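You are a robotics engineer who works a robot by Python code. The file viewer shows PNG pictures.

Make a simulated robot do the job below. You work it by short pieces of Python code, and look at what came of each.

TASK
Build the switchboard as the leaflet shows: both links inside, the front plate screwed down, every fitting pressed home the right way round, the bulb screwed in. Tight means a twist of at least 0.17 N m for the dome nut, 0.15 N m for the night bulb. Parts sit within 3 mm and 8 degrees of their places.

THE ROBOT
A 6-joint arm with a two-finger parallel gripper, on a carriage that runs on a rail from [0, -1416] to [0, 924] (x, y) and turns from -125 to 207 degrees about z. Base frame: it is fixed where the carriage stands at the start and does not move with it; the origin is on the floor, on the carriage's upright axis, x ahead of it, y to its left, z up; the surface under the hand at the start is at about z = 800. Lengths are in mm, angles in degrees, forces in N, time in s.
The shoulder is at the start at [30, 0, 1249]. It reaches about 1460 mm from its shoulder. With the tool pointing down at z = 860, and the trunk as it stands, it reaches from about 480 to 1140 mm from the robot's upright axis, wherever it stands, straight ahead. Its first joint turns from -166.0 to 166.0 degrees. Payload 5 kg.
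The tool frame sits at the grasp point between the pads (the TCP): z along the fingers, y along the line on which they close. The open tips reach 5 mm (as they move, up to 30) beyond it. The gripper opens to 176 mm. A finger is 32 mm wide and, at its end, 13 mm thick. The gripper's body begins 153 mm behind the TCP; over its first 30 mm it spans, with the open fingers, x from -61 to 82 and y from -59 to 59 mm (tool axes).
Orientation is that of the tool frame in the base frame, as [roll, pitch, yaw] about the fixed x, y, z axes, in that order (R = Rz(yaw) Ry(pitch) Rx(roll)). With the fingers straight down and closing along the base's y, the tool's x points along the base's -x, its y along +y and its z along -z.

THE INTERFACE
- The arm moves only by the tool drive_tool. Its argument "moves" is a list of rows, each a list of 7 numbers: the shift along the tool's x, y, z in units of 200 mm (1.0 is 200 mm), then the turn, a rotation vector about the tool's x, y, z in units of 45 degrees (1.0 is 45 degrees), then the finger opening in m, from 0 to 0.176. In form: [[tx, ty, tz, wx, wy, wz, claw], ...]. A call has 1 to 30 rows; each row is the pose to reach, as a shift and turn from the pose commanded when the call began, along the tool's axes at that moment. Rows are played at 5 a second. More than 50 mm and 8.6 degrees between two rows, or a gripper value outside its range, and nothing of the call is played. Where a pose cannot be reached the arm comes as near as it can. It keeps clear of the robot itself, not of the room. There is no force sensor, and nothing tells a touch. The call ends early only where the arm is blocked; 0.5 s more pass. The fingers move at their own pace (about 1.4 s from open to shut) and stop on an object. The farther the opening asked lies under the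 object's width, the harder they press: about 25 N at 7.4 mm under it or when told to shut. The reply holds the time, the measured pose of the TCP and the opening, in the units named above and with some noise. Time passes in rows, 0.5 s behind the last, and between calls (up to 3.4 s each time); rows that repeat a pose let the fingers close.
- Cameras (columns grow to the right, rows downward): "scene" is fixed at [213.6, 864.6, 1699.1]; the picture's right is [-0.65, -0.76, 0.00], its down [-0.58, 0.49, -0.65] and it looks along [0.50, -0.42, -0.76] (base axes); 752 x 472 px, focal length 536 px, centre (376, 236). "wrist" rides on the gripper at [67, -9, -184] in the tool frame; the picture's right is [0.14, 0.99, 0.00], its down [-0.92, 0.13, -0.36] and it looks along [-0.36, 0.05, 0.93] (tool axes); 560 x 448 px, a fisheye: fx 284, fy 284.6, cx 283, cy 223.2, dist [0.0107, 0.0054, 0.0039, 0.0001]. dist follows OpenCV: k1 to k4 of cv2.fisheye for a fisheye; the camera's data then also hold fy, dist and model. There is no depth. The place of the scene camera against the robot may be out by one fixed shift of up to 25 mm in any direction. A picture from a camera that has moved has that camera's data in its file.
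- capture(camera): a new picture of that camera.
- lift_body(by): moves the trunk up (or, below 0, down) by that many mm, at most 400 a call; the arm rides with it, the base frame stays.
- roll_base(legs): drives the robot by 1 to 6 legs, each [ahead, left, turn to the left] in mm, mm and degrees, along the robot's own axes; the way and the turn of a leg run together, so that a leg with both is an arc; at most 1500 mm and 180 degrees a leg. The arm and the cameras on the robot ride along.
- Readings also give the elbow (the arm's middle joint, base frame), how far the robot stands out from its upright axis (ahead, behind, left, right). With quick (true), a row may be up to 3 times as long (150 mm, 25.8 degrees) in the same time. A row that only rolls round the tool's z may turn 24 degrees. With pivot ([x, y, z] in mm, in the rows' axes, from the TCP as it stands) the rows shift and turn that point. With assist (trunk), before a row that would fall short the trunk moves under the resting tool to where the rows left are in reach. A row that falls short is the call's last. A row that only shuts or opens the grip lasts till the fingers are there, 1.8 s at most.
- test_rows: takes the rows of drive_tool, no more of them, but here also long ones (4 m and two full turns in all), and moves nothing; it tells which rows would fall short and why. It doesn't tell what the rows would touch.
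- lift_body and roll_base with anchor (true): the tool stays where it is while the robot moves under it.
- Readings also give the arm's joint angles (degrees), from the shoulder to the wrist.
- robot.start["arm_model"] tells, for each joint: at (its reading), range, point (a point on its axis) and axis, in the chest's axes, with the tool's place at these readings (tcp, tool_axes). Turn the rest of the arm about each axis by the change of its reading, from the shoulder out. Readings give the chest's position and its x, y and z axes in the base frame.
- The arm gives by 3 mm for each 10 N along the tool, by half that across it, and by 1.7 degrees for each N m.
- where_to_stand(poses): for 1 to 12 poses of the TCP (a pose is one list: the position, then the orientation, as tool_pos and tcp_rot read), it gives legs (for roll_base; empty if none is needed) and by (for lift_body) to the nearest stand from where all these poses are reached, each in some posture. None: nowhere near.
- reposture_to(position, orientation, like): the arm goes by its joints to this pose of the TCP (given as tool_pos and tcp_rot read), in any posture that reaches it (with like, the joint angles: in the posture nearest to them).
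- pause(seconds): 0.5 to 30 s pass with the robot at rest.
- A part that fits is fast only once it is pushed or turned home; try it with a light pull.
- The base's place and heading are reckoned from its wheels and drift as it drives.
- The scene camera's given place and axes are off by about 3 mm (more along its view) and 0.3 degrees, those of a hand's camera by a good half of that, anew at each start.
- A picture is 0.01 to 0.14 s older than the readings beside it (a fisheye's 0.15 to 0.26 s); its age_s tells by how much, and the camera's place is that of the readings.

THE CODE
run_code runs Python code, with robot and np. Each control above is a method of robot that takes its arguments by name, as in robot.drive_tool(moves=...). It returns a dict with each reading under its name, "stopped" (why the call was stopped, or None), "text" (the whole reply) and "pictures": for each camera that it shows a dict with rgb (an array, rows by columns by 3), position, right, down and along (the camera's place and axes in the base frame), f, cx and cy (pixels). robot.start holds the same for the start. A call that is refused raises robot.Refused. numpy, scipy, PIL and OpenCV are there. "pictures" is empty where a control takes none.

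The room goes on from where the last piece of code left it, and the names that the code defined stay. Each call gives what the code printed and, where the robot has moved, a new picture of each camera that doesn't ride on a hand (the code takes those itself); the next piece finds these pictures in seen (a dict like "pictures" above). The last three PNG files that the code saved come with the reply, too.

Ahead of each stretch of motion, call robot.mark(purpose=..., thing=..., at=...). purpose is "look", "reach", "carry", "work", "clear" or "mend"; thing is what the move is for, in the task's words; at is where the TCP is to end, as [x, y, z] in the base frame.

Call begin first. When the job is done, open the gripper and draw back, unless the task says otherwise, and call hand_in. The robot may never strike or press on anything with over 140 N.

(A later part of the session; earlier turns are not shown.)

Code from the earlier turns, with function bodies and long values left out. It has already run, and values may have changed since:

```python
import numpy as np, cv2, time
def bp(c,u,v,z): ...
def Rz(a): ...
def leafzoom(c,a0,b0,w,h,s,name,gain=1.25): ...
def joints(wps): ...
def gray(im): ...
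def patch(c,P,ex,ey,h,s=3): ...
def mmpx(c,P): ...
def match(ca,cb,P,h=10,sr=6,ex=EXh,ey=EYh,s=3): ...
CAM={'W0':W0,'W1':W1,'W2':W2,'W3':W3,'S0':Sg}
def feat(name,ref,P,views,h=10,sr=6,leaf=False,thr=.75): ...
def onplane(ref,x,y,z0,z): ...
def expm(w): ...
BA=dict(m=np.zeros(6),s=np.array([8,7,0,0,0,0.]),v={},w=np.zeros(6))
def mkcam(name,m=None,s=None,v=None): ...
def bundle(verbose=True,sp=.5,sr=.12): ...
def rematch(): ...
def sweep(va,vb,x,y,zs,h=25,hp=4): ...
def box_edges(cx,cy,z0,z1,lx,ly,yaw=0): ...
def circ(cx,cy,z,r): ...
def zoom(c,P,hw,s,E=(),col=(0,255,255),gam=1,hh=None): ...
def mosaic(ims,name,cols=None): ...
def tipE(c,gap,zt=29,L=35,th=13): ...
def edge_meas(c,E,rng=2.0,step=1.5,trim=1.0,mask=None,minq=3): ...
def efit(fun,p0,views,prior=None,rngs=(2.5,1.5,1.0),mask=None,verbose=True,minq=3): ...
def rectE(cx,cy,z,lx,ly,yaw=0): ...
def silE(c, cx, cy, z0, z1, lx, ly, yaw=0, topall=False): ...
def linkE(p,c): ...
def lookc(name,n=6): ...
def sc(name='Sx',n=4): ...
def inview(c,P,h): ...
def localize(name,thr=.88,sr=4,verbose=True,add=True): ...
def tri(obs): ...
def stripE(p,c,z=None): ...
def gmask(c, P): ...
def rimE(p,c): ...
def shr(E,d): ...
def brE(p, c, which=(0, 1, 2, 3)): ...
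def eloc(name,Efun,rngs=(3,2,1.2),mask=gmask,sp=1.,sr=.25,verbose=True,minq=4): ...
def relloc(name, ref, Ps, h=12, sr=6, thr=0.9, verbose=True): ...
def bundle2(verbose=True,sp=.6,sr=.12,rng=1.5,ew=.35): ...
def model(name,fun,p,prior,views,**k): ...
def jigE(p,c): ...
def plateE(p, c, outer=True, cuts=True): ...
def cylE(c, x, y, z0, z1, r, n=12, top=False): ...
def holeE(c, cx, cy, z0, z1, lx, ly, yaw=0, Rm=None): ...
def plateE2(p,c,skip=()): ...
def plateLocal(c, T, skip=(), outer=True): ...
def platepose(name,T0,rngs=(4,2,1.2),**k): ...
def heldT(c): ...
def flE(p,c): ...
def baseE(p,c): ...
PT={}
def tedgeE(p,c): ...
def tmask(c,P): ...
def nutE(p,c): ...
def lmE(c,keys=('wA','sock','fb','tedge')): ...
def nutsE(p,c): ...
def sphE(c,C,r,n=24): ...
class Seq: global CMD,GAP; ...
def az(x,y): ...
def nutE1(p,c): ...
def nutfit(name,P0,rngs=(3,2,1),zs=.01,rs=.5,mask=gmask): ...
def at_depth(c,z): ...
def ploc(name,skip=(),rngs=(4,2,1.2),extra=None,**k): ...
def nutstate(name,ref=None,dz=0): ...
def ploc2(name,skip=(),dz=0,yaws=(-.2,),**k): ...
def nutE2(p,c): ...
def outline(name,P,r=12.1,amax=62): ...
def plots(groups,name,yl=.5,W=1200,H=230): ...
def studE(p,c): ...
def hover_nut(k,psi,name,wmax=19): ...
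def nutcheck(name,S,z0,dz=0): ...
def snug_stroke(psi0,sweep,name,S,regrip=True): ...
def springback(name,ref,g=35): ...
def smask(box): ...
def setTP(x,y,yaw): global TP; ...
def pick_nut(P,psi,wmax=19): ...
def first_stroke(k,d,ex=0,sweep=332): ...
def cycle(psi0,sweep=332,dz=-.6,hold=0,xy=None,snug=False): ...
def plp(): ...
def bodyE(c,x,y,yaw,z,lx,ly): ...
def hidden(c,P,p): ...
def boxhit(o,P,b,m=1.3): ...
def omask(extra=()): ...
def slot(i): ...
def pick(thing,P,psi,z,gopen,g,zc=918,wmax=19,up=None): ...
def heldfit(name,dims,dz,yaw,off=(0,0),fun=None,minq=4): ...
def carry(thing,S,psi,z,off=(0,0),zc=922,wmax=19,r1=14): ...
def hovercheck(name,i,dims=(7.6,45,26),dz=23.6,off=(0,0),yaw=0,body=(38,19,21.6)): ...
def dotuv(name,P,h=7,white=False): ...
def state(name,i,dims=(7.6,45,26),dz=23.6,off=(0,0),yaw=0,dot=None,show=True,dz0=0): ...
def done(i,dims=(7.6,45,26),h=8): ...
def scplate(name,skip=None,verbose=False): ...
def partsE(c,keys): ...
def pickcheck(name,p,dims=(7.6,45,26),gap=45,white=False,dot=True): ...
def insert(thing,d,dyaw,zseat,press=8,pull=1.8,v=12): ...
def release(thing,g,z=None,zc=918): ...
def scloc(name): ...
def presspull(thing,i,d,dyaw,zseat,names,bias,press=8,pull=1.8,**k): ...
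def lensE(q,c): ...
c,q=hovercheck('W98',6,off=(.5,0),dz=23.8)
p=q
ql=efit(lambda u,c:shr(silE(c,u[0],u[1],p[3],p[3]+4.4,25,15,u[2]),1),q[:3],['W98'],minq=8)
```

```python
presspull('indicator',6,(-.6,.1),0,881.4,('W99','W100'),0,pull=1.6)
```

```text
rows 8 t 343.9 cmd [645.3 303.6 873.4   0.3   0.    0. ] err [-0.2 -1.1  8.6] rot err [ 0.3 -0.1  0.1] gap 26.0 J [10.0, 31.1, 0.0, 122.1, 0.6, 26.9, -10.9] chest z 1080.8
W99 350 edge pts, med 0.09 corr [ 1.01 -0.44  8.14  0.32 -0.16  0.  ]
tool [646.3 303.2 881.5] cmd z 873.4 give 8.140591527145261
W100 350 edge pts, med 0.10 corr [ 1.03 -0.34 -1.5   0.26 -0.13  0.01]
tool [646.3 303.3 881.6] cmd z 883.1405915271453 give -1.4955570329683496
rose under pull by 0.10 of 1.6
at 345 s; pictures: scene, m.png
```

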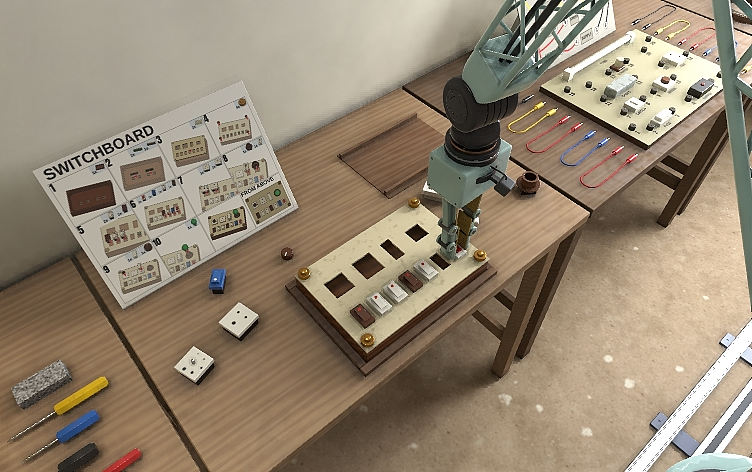

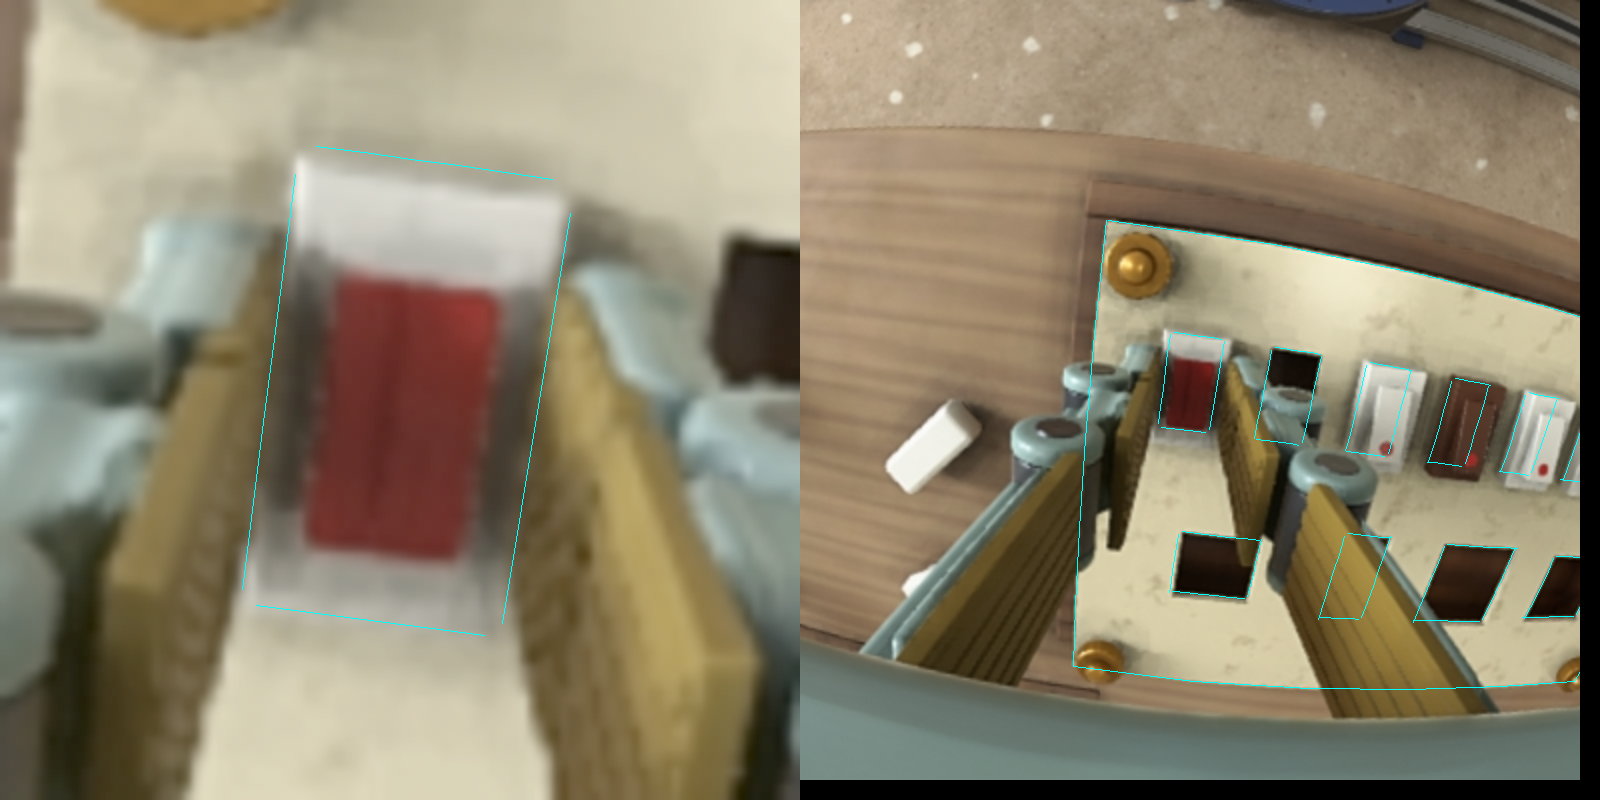

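```python
for v in (['W97'],['W81'],['W97','W81','S77','W2']): q=efit(flE,PT['bl'],v,prior=[5,5,5,.05,.05,.05,.05],mask=gmask,minq=4)
PT['bl']=p=q
release('indicator',36); done(6)
pick('blue switch',p,p[2]-90,852.8,57,36,zc=918)
h,q=pickcheck('W101',p,white=True)
sc('S101',4); print(scplate('S101'))
```

```text
fit [914.31 700.05 141.13 829.22   7.61  45.05  26.03] sd [0.05 0.05 0.17 0.05 0.05 0.04 0.04] [(85, 0.15)]
fit [914.65 699.86 140.92 829.2    7.58  45.04  25.88] sd [0.06 0.05 0.17 0.05 0.05 0.05 0.04] [(84, 0.11)]
fit [914.49 699.82 141.07 829.19   7.58  45.08  25.91] sd [0.04 0.03 0.11 0.04 0.05 0.04 0.04] [(89, 0.25), (84, 0.16), (32, 0.14), (58, 0.22)]
rows 17 t 350.1 cmd [914.5 699.8 852.8  51.1   0.    0. ] err [ 0.5 -1.6  0. ] rot err [-0.   0.1 -0.1] gap 44.7 J [-18.2, 51.8, 0.0, 77.3, -0.1, 51.0, -33.0] chest z 1080.2
fit [913.83 699.12 141.27 829.48   7.58  44.95  25.92] sd [0.04 0.04 0.15 0.05 0.05 0.04 0.04] [(101, 0.17)]
held [ 1.   0.1 23.3] yaw in hand 90.19414463820993
[293.6 209.3]
[695.4 423.4   0.2]
at 350 s; pictures: scene, m.png
```

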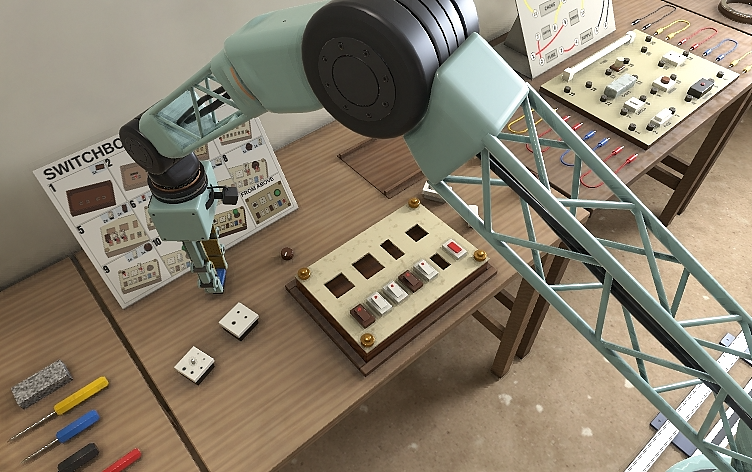

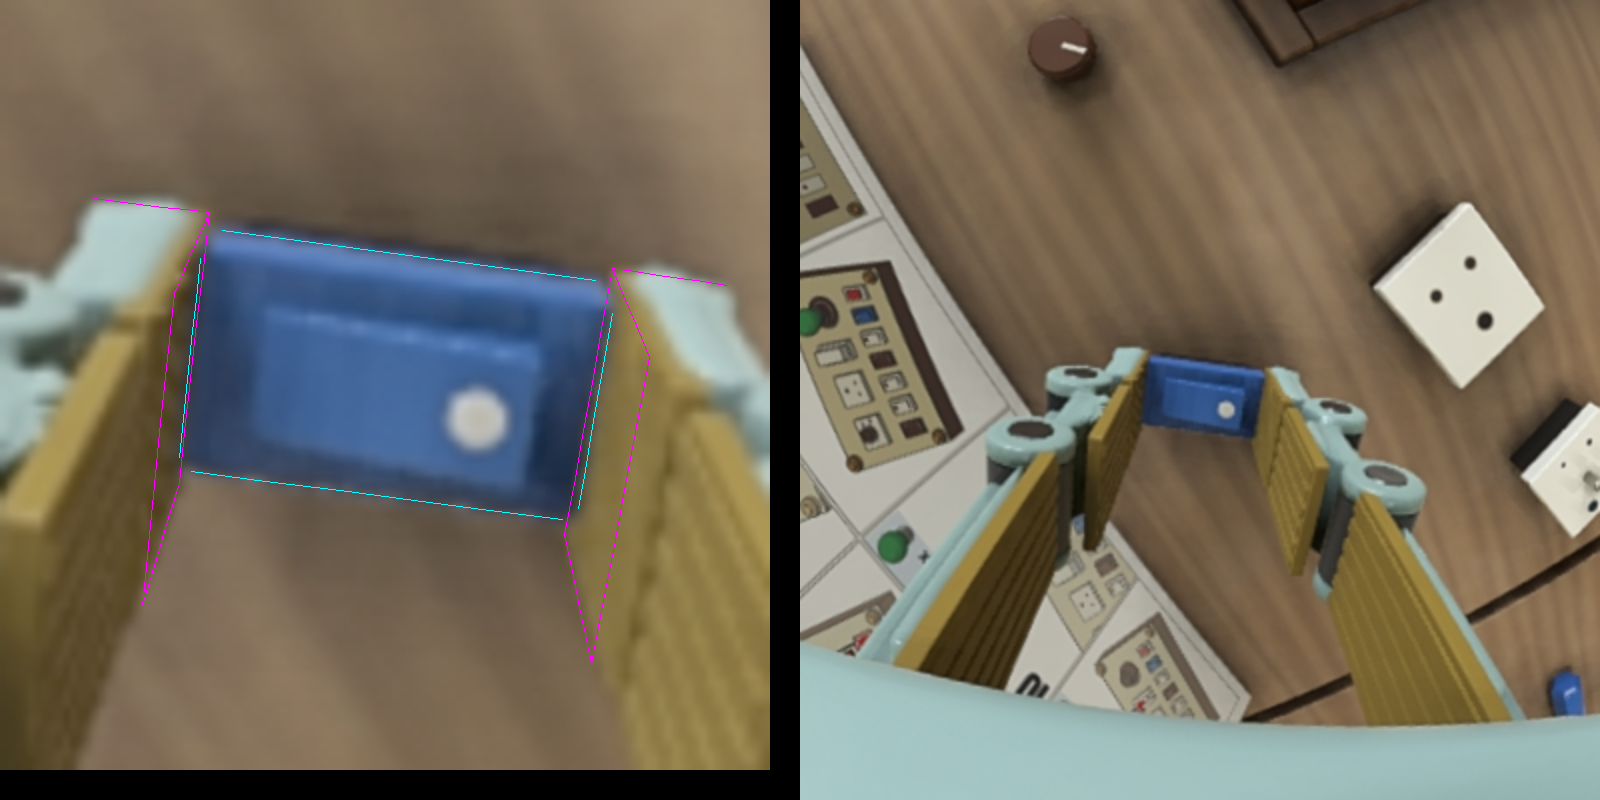

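```python
carry('blue switch',slot(5),-89.7,908,off=(.5,.2),zc=938)
c,q=hovercheck('W102',5,off=(1,.1),dz=23.8)
P=np.r_[slot(5),q[3]+8.8]+[9,0,0]; uv=dotuv('W102',P,white=True); print('dot',uv,'to go',P-bp(c,*uv,P[2]))
```

```text
rows 17 t 353.9 cmd [645.1 343.  908.  -89.7   0.    0. ] err [-0.7 -0.3  0.3] rot err [ 0.  -0.2  0. ] gap 44.7 J [6.3, 28.5, 0.0, 122.3, 0.1, 29.1, 83.1] chest z 1080.2
W102 453 edge pts, med 0.10 corr [-0.1  -0.68  0.25 -0.13 -0.31  0.09]
fit [645.28 342.93   0.44 884.44   7.61  44.93  26.02] sd [0.04 0.04 0.16 0.05 0.05 0.04 0.04] [(97, 0.16)]
held [ 0.6  0.2 23.8] to go [-0.   0.6] dyaw -0.2424998088973993 top above plate 34.53643062585877
dot [293.6 209.8] to go [0.2 0.4 0. ]
at 354 s; pictures: scene, m.png
```

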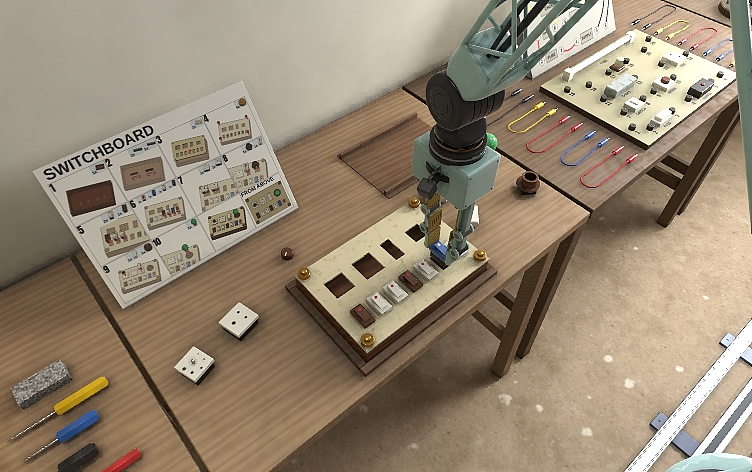

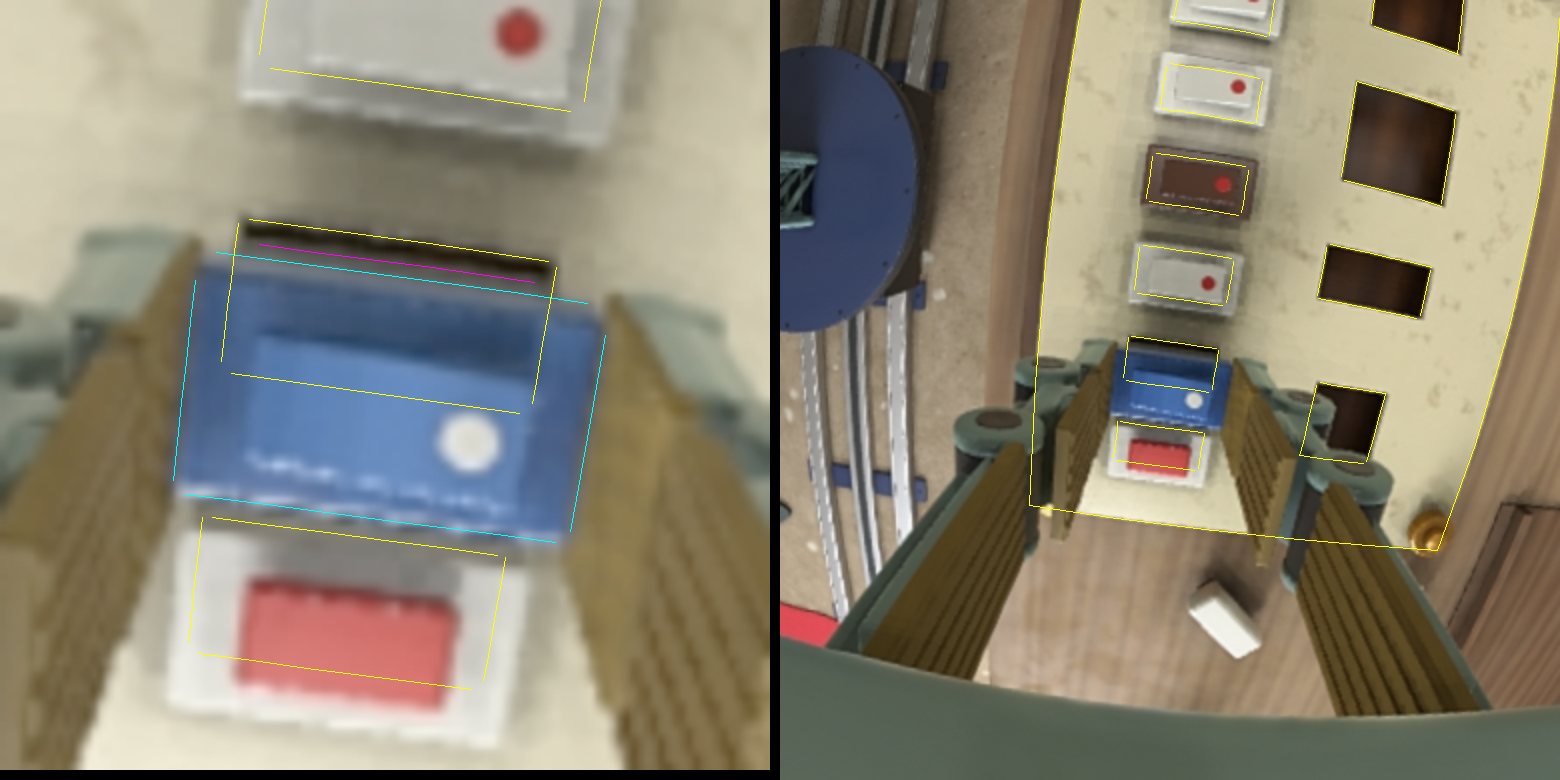

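```python
presspull('blue switch',5,(.1,.5),-.1,881.4,('W103','W104'),0,pull=1.7,dot=(9,0,8.8,1))
for n in ['W89','W93','W97','W101','W86']:
    BA['v'][n]=np.zeros(6); CAM[n]=mkcam(n)
for k in ['S77','S93','S97','S101']: CAM[k]=mkcam(k)
PT['reg']=efit(flE,PT['reg'],['S77','W70','W89','W93','W97'],prior=[5,5,5,2,2,2,2],mask=gmask,minq=4)
PT['sock']=efit(flE,PT['sock'],['S77','W70','W77','W81','W101'],prior=[5,5,5,2,2,2,2],mask=gmask,minq=4)
ims=[]
for k,vs in [('reg',['S77','W70','W89','W93','W97']),('sock',['W77','W81','W101'])]:
    p=PT[k]
    for n in vs: ims.append(zoom(n,[p[0],p[1],825],(24 if n[0]=='S' else 54),(9 if n[0]=='S' else 4),flE(p,CAM[n]),gam=.8))
mosaic(ims,'m2.png',4)
```

```text
rows 8 t 355.5 cmd [645.2 343.5 873.4 -89.8   0.    0. ] err [-0.8 -0.5  8.4] rot err [0.3 0.  0.1] gap 44.7 J [6.3, 30.7, 0.0, 123.1, 0.4, 26.1, 82.8] chest z 1081.6
W103 449 edge pts, med 0.09 corr [-0.25 -0.71  7.68 -0.1  -0.32  0.21]
tool [644.9 342.8 881.1] cmd z 873.4 give 7.676927087511444
dot uv [293.6 209.8] at seat height -> [-0.2  0.1  0. ]
W104 448 edge pts, med 0.11 corr [-0.15 -0.58 -1.62 -0.28 -0.2   0.17]
tool [645.  342.9 881.2] cmd z 882.7769270875115 give -1.6220196897185133
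dot uv [293.6 209.8] at seat height -> [-0.2  0.2  0. ]
rose under pull by 0.08 of 1.7
fit [ 775.88  823.62 -161.57  830.66    8.08   48.79   48.8 ] sd [0.02 0.03 0.07 0.08 0.17 0.09 0.07] [(58, 0.07), (93, 0.45), (81, 0.09), (46, 0.51), (143, 0.07)]
fit [804.76 716.2  104.87 829.8    7.85  55.2   51.04] sd [0.02 0.02 0.05 0.08 0.14 0.05 0.05] [(59, 0.14), (132, 0.14), (144, 0.27), (170, 0.21), (80, 0.51)]
at 356 s; pictures: scene, m.png, m2.png
```

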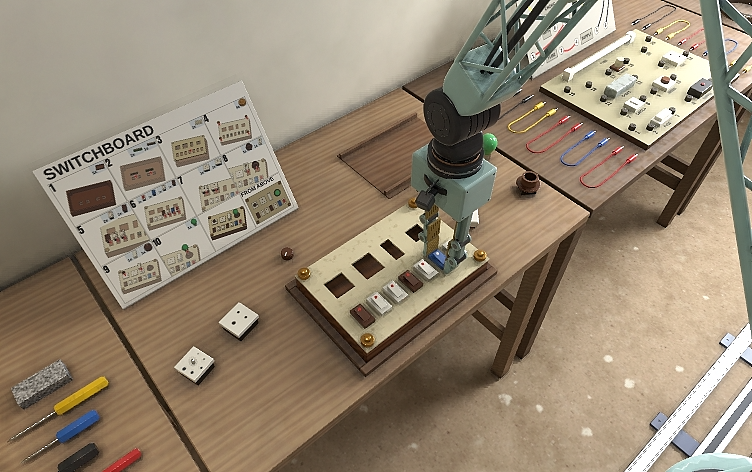

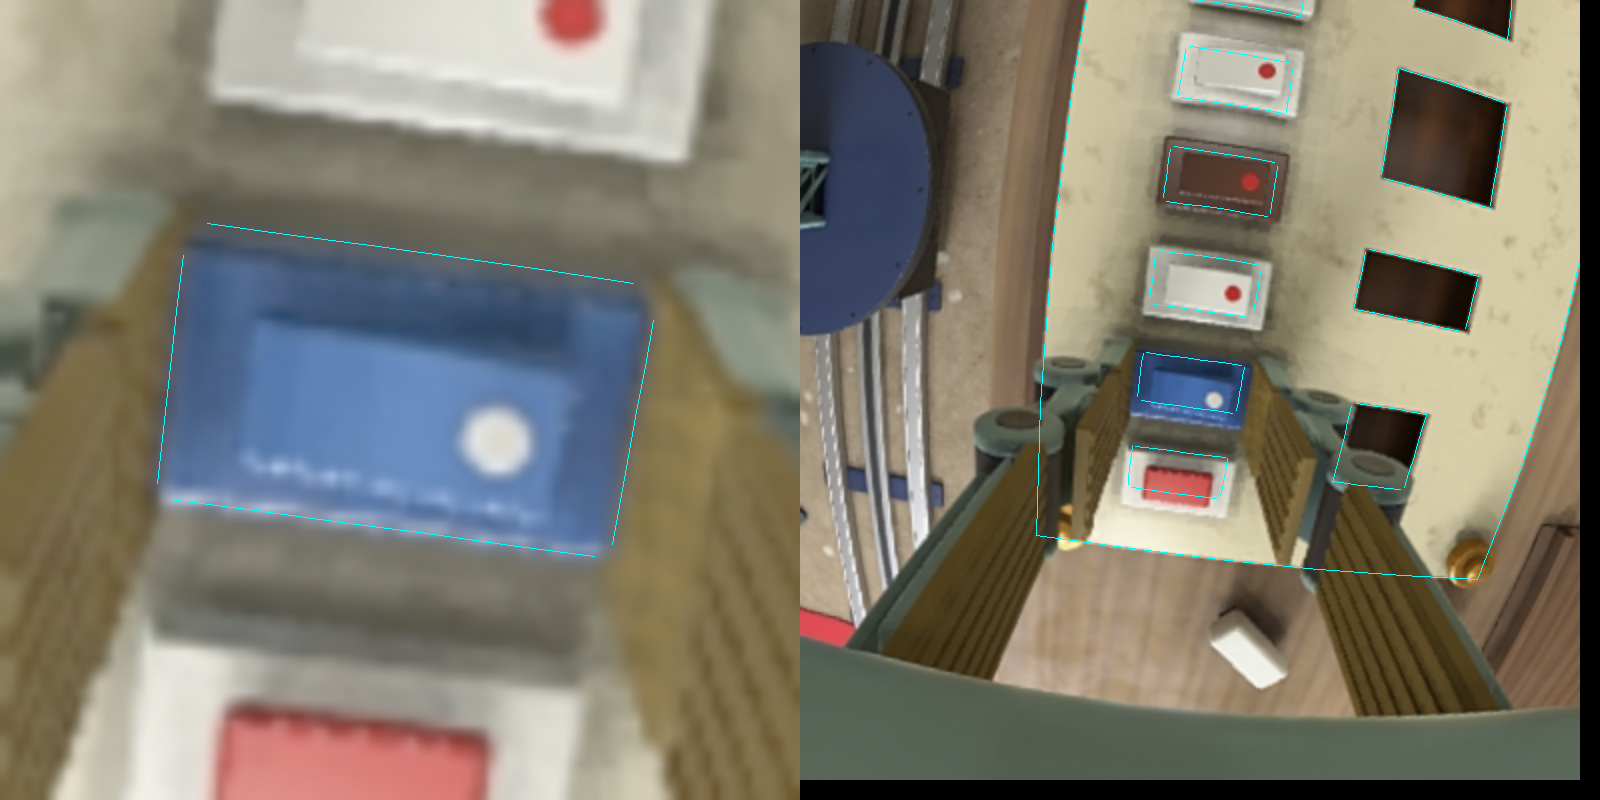

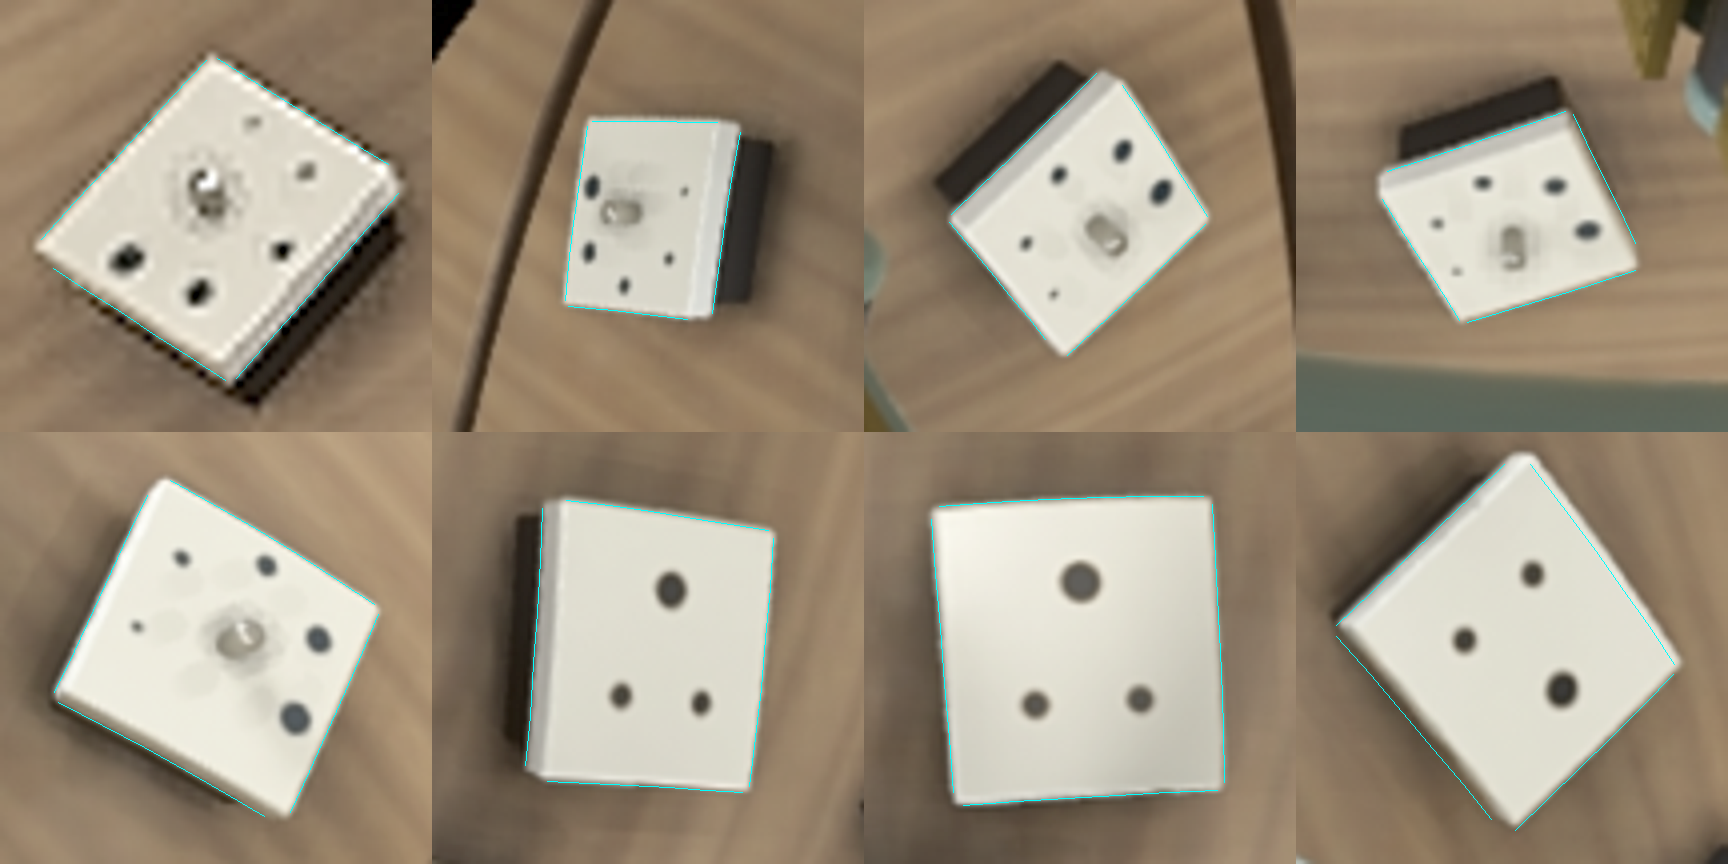

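```python
release('blue switch',54); done(5)
p=PT['reg']; RD=(8,49,49)
pick('regulator',p,p[2]+90,853.2,61,40,zc=918)
h,q=pickcheck('W105',p,dims=RD,gap=49,dot=False)
sc('S105',4); print(scplate('S105'))
```

```text
rows 17 t 361.1 cmd [775.9 823.6 853.2 -71.6   0.    0. ] err [-1.7 -1.2 -1.6] rot err [ 0.   0.2 -0.1] gap 49.0 J [-29.0, 46.1, 0.0, 90.9, 0.0, 43.2, 100.5] chest z 1079.3
fit [ 775.8   823.68 -161.57  829.89    8.     48.91   49.02] sd [0.03 0.04 0.11 0.05 0.05 0.04 0.04] [(143, 0.21)]
held [ 0.1 -0.1 23.3] yaw in hand -89.99571709534573
[695.4 423.4   0.2]
at 361 s; pictures: scene, m.png
```

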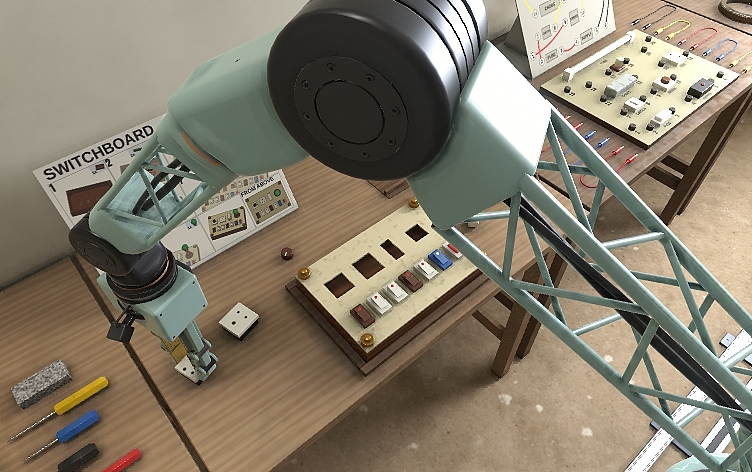

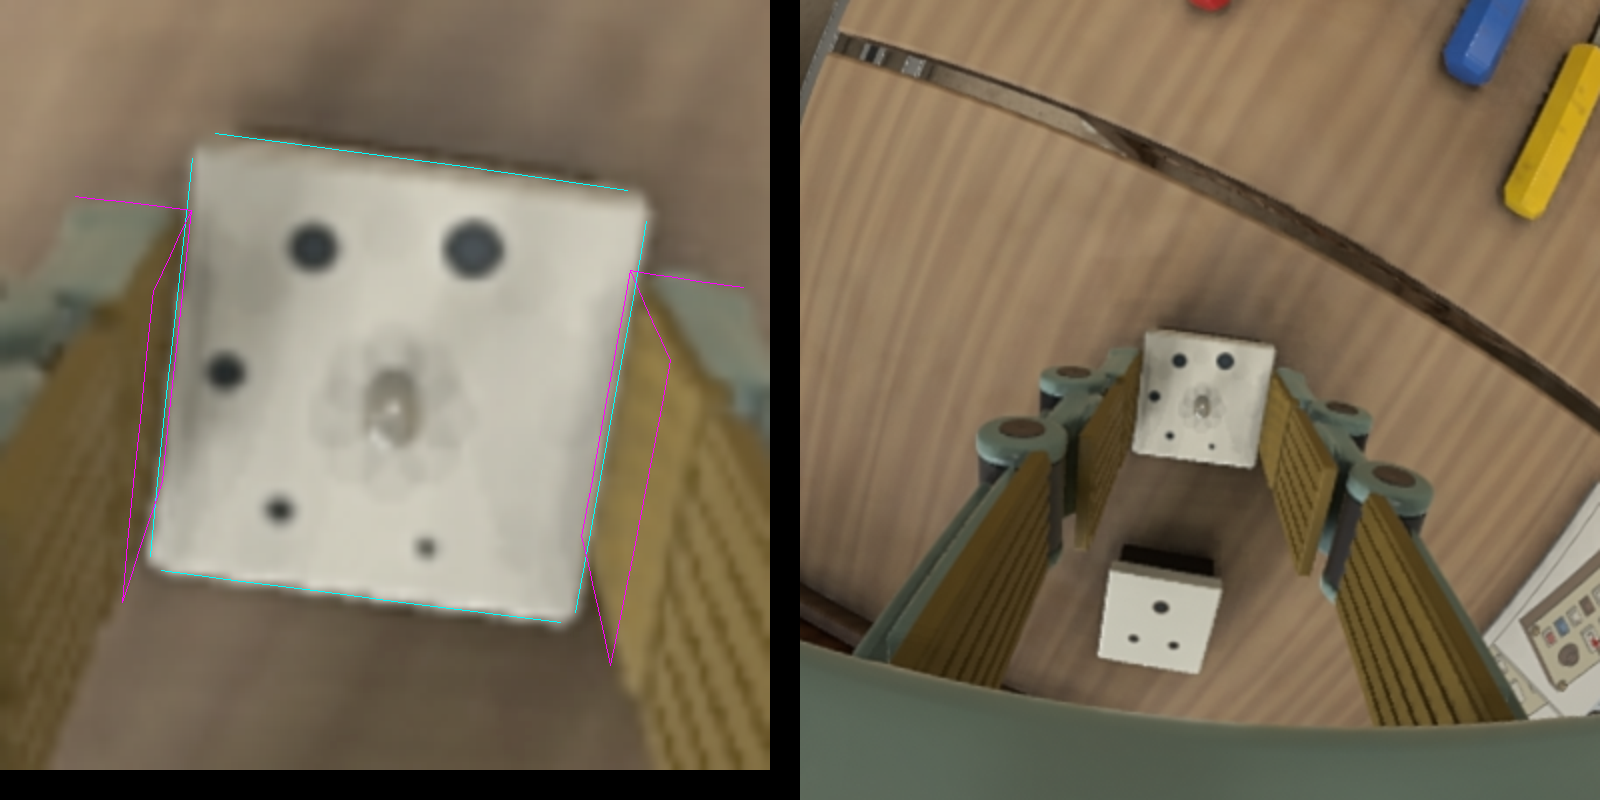

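```python
carry('regulator',slot(7),90.2,908.5,off=(.1,.1),zc=932)
c,q=hovercheck('W106',7,dims=RD,off=(.1,0),dz=23.3,body=(41.5,41.5,22))
```

```text
rows 15 t 364.8 cmd [729.8 531.7 908.5  90.2   0.    0. ] err [-0.3 -2.4 -0.7] rot err [ 0.1  0.1 -0.2] gap 49.0 J [-9.7, 33.7, 0.0, 110.3, 0.3, 36.0, -80.5] chest z 1079.3
W106 407 edge pts, med 0.13 corr [ 0.53 -0.29  0.08  0.25  0.18 -0.18]
fit [729.88 531.07   0.27 885.24   7.99  48.84  48.96] sd [0.04 0.03 0.11 0.05 0.05 0.04 0.04] [(141, 0.22)]
held [ 0.5  0.4 23.3] to go [-0.2  0.6] dyaw -0.0719366173171258 top above plate 35.337362165095215
at 365 s; pictures: scene, m.png
```

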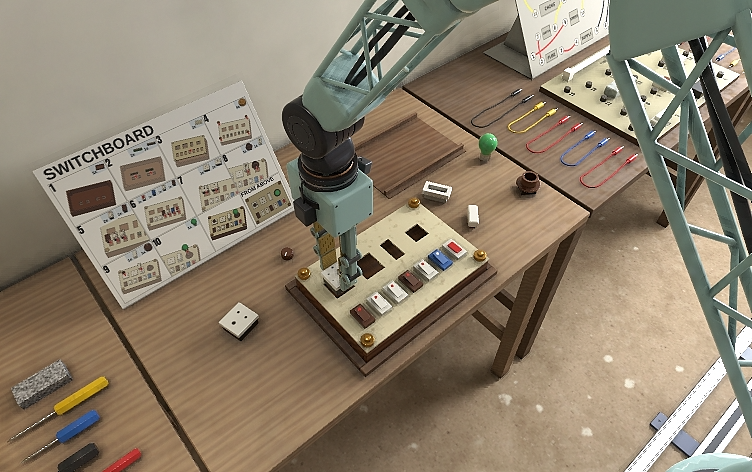

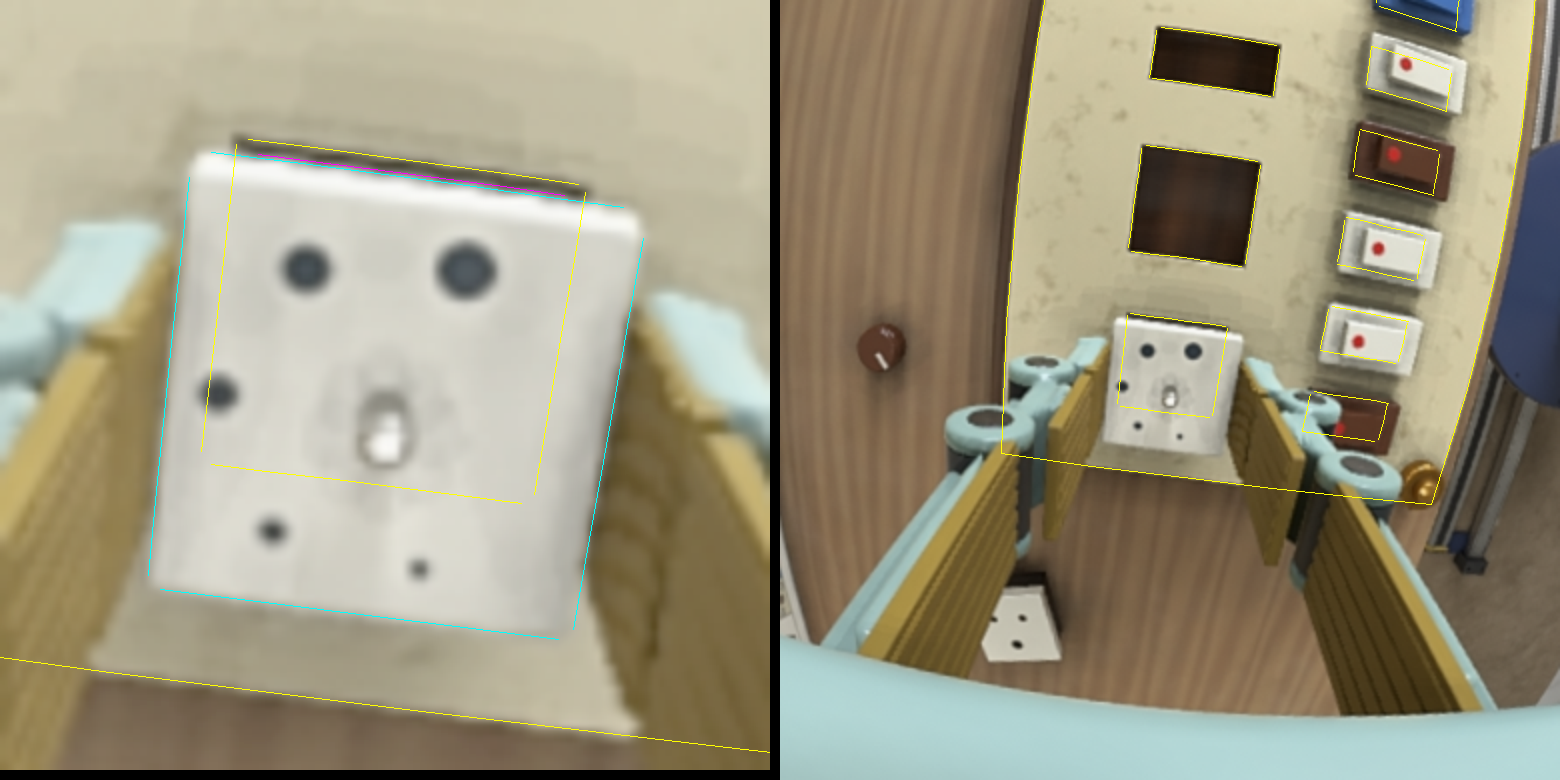

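```python
presspull('regulator',7,(-.2,.4),0,881.3,('W107','W108'),0,pull=1.6,dims=RD)
```

```text
rows 8 t 366.4 cmd [729.6 532.1 873.3  90.2   0.    0. ] err [-0.3 -1.6  7.8] rot err [ 0.1  0.  -0.2] gap 49.0 J [-9.8, 35.6, 0.0, 111.1, 0.2, 33.3, -80.4] chest z 1081.5
W107 391 edge pts, med 0.14 corr [ 0.55  0.12  7.62  0.24  0.18 -0.24]
tool [730.2 532.2 880.9] cmd z 873.3 give 7.622383968281497
W108 390 edge pts, med 0.15 corr [ 0.51  0.12 -1.57  0.24  0.17 -0.24]
tool [730.1 532.2 880.9] cmd z 882.5223839682815 give -1.5737139211588556
rose under pull by 0.03 of 1.6
at 367 s; pictures: scene, m.png
```

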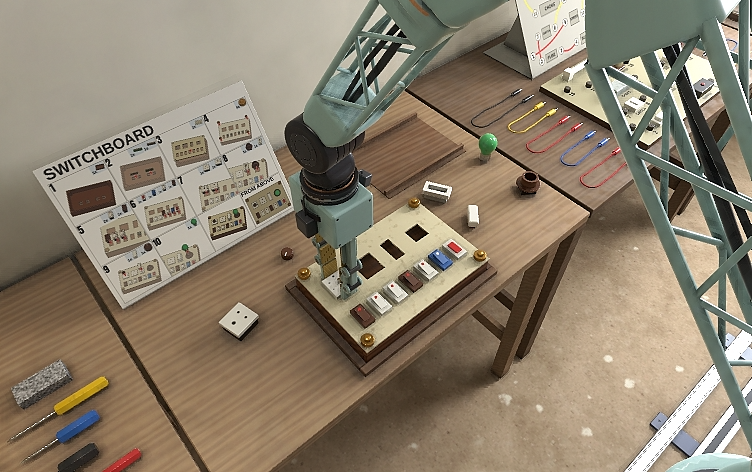

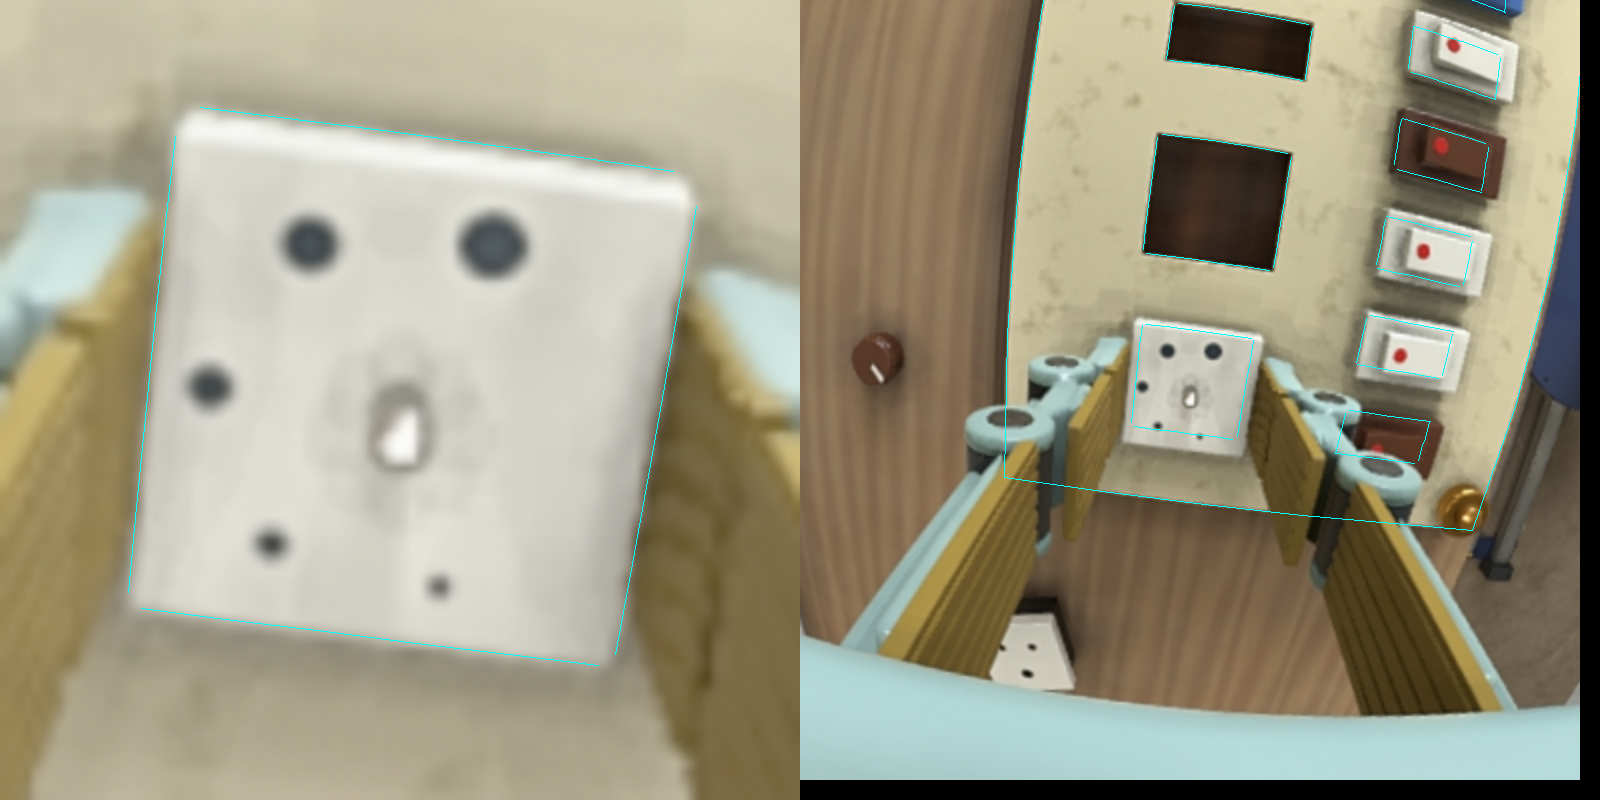

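```python
release('regulator',58); done(7,RD)
p=PT['sock']; SD=(8,55,51)
pick('socket',p,p[2]-90,853.2,67,46,zc=918)
h,q=pickcheck('W109',p,dims=SD,gap=55,dot=False)
sc('S109',4); print(scplate('S109'))
```

```text
rows 11 t 370.6 cmd [804.8 716.2 853.2  14.9   0.    0. ] err [-1.  -1.6  1.1] rot err [-0.  -0.  -0.2] gap 54.9 J [-21.5, 44.7, 0.0, 94.0, 0.0, 41.2, 6.7] chest z 1080.7
fit [803.6  715.87 104.83 829.86   7.98  54.92  50.91] sd [0.03 0.04 0.09 0.05 0.05 0.04 0.04] [(151, 0.22)]
held [ 1.2 -0.  23.3] yaw in hand 89.95878330363047
[695.4 423.4   0.1]
at 371 s; pictures: scene, m.png
```

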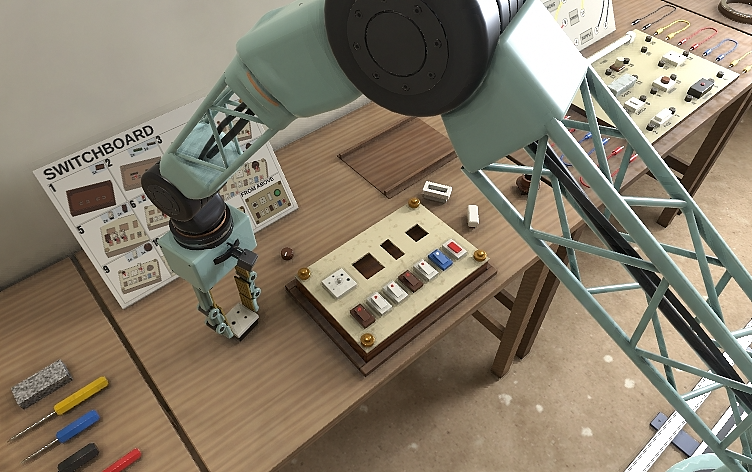

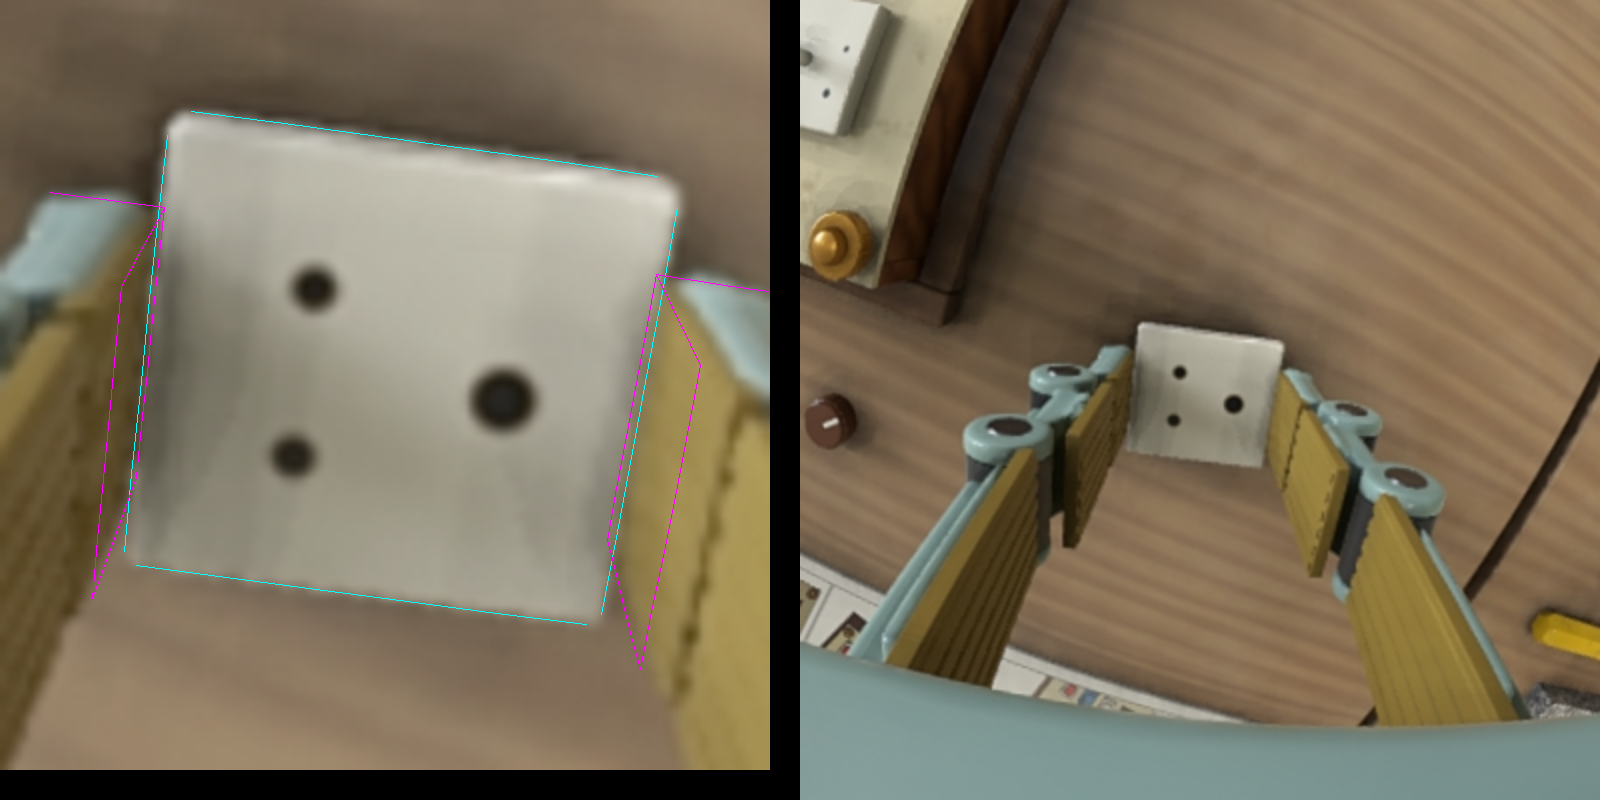

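```python
carry('socket',slot(8),-89.8,908.5,off=(.7,.1),zc=940)
c,q=hovercheck('W110',8,dims=SD,off=(1.1,0),dz=23.3,body=(48,44,22))
```

```text
rows 14 t 373.7 cmd [729.9 459.1 908.5 -89.8   0.    0. ] err [-0.9 -0.7 -0.2] rot err [ 0.1 -0.2 -0. ] gap 54.9 J [-3.9, 33.1, 0.0, 111.7, 0.2, 35.1, 93.4] chest z 1080.6
W110 326 edge pts, med 0.11 corr [-0.06 -0.57 -0.62 -0.2   0.02 -0.01]
fit [729.43 459.75   0.33 884.58   8.02  54.94  51.09] sd [0.05 0.04 0.1  0.05 0.05 0.05 0.04] [(140, 0.23)]
held [ 1.3 -0.4 23.3] to go [0.5 0.1] dyaw -0.12829847502948727 top above plate 34.68145937842587
at 374 s; pictures: scene, m.png
```

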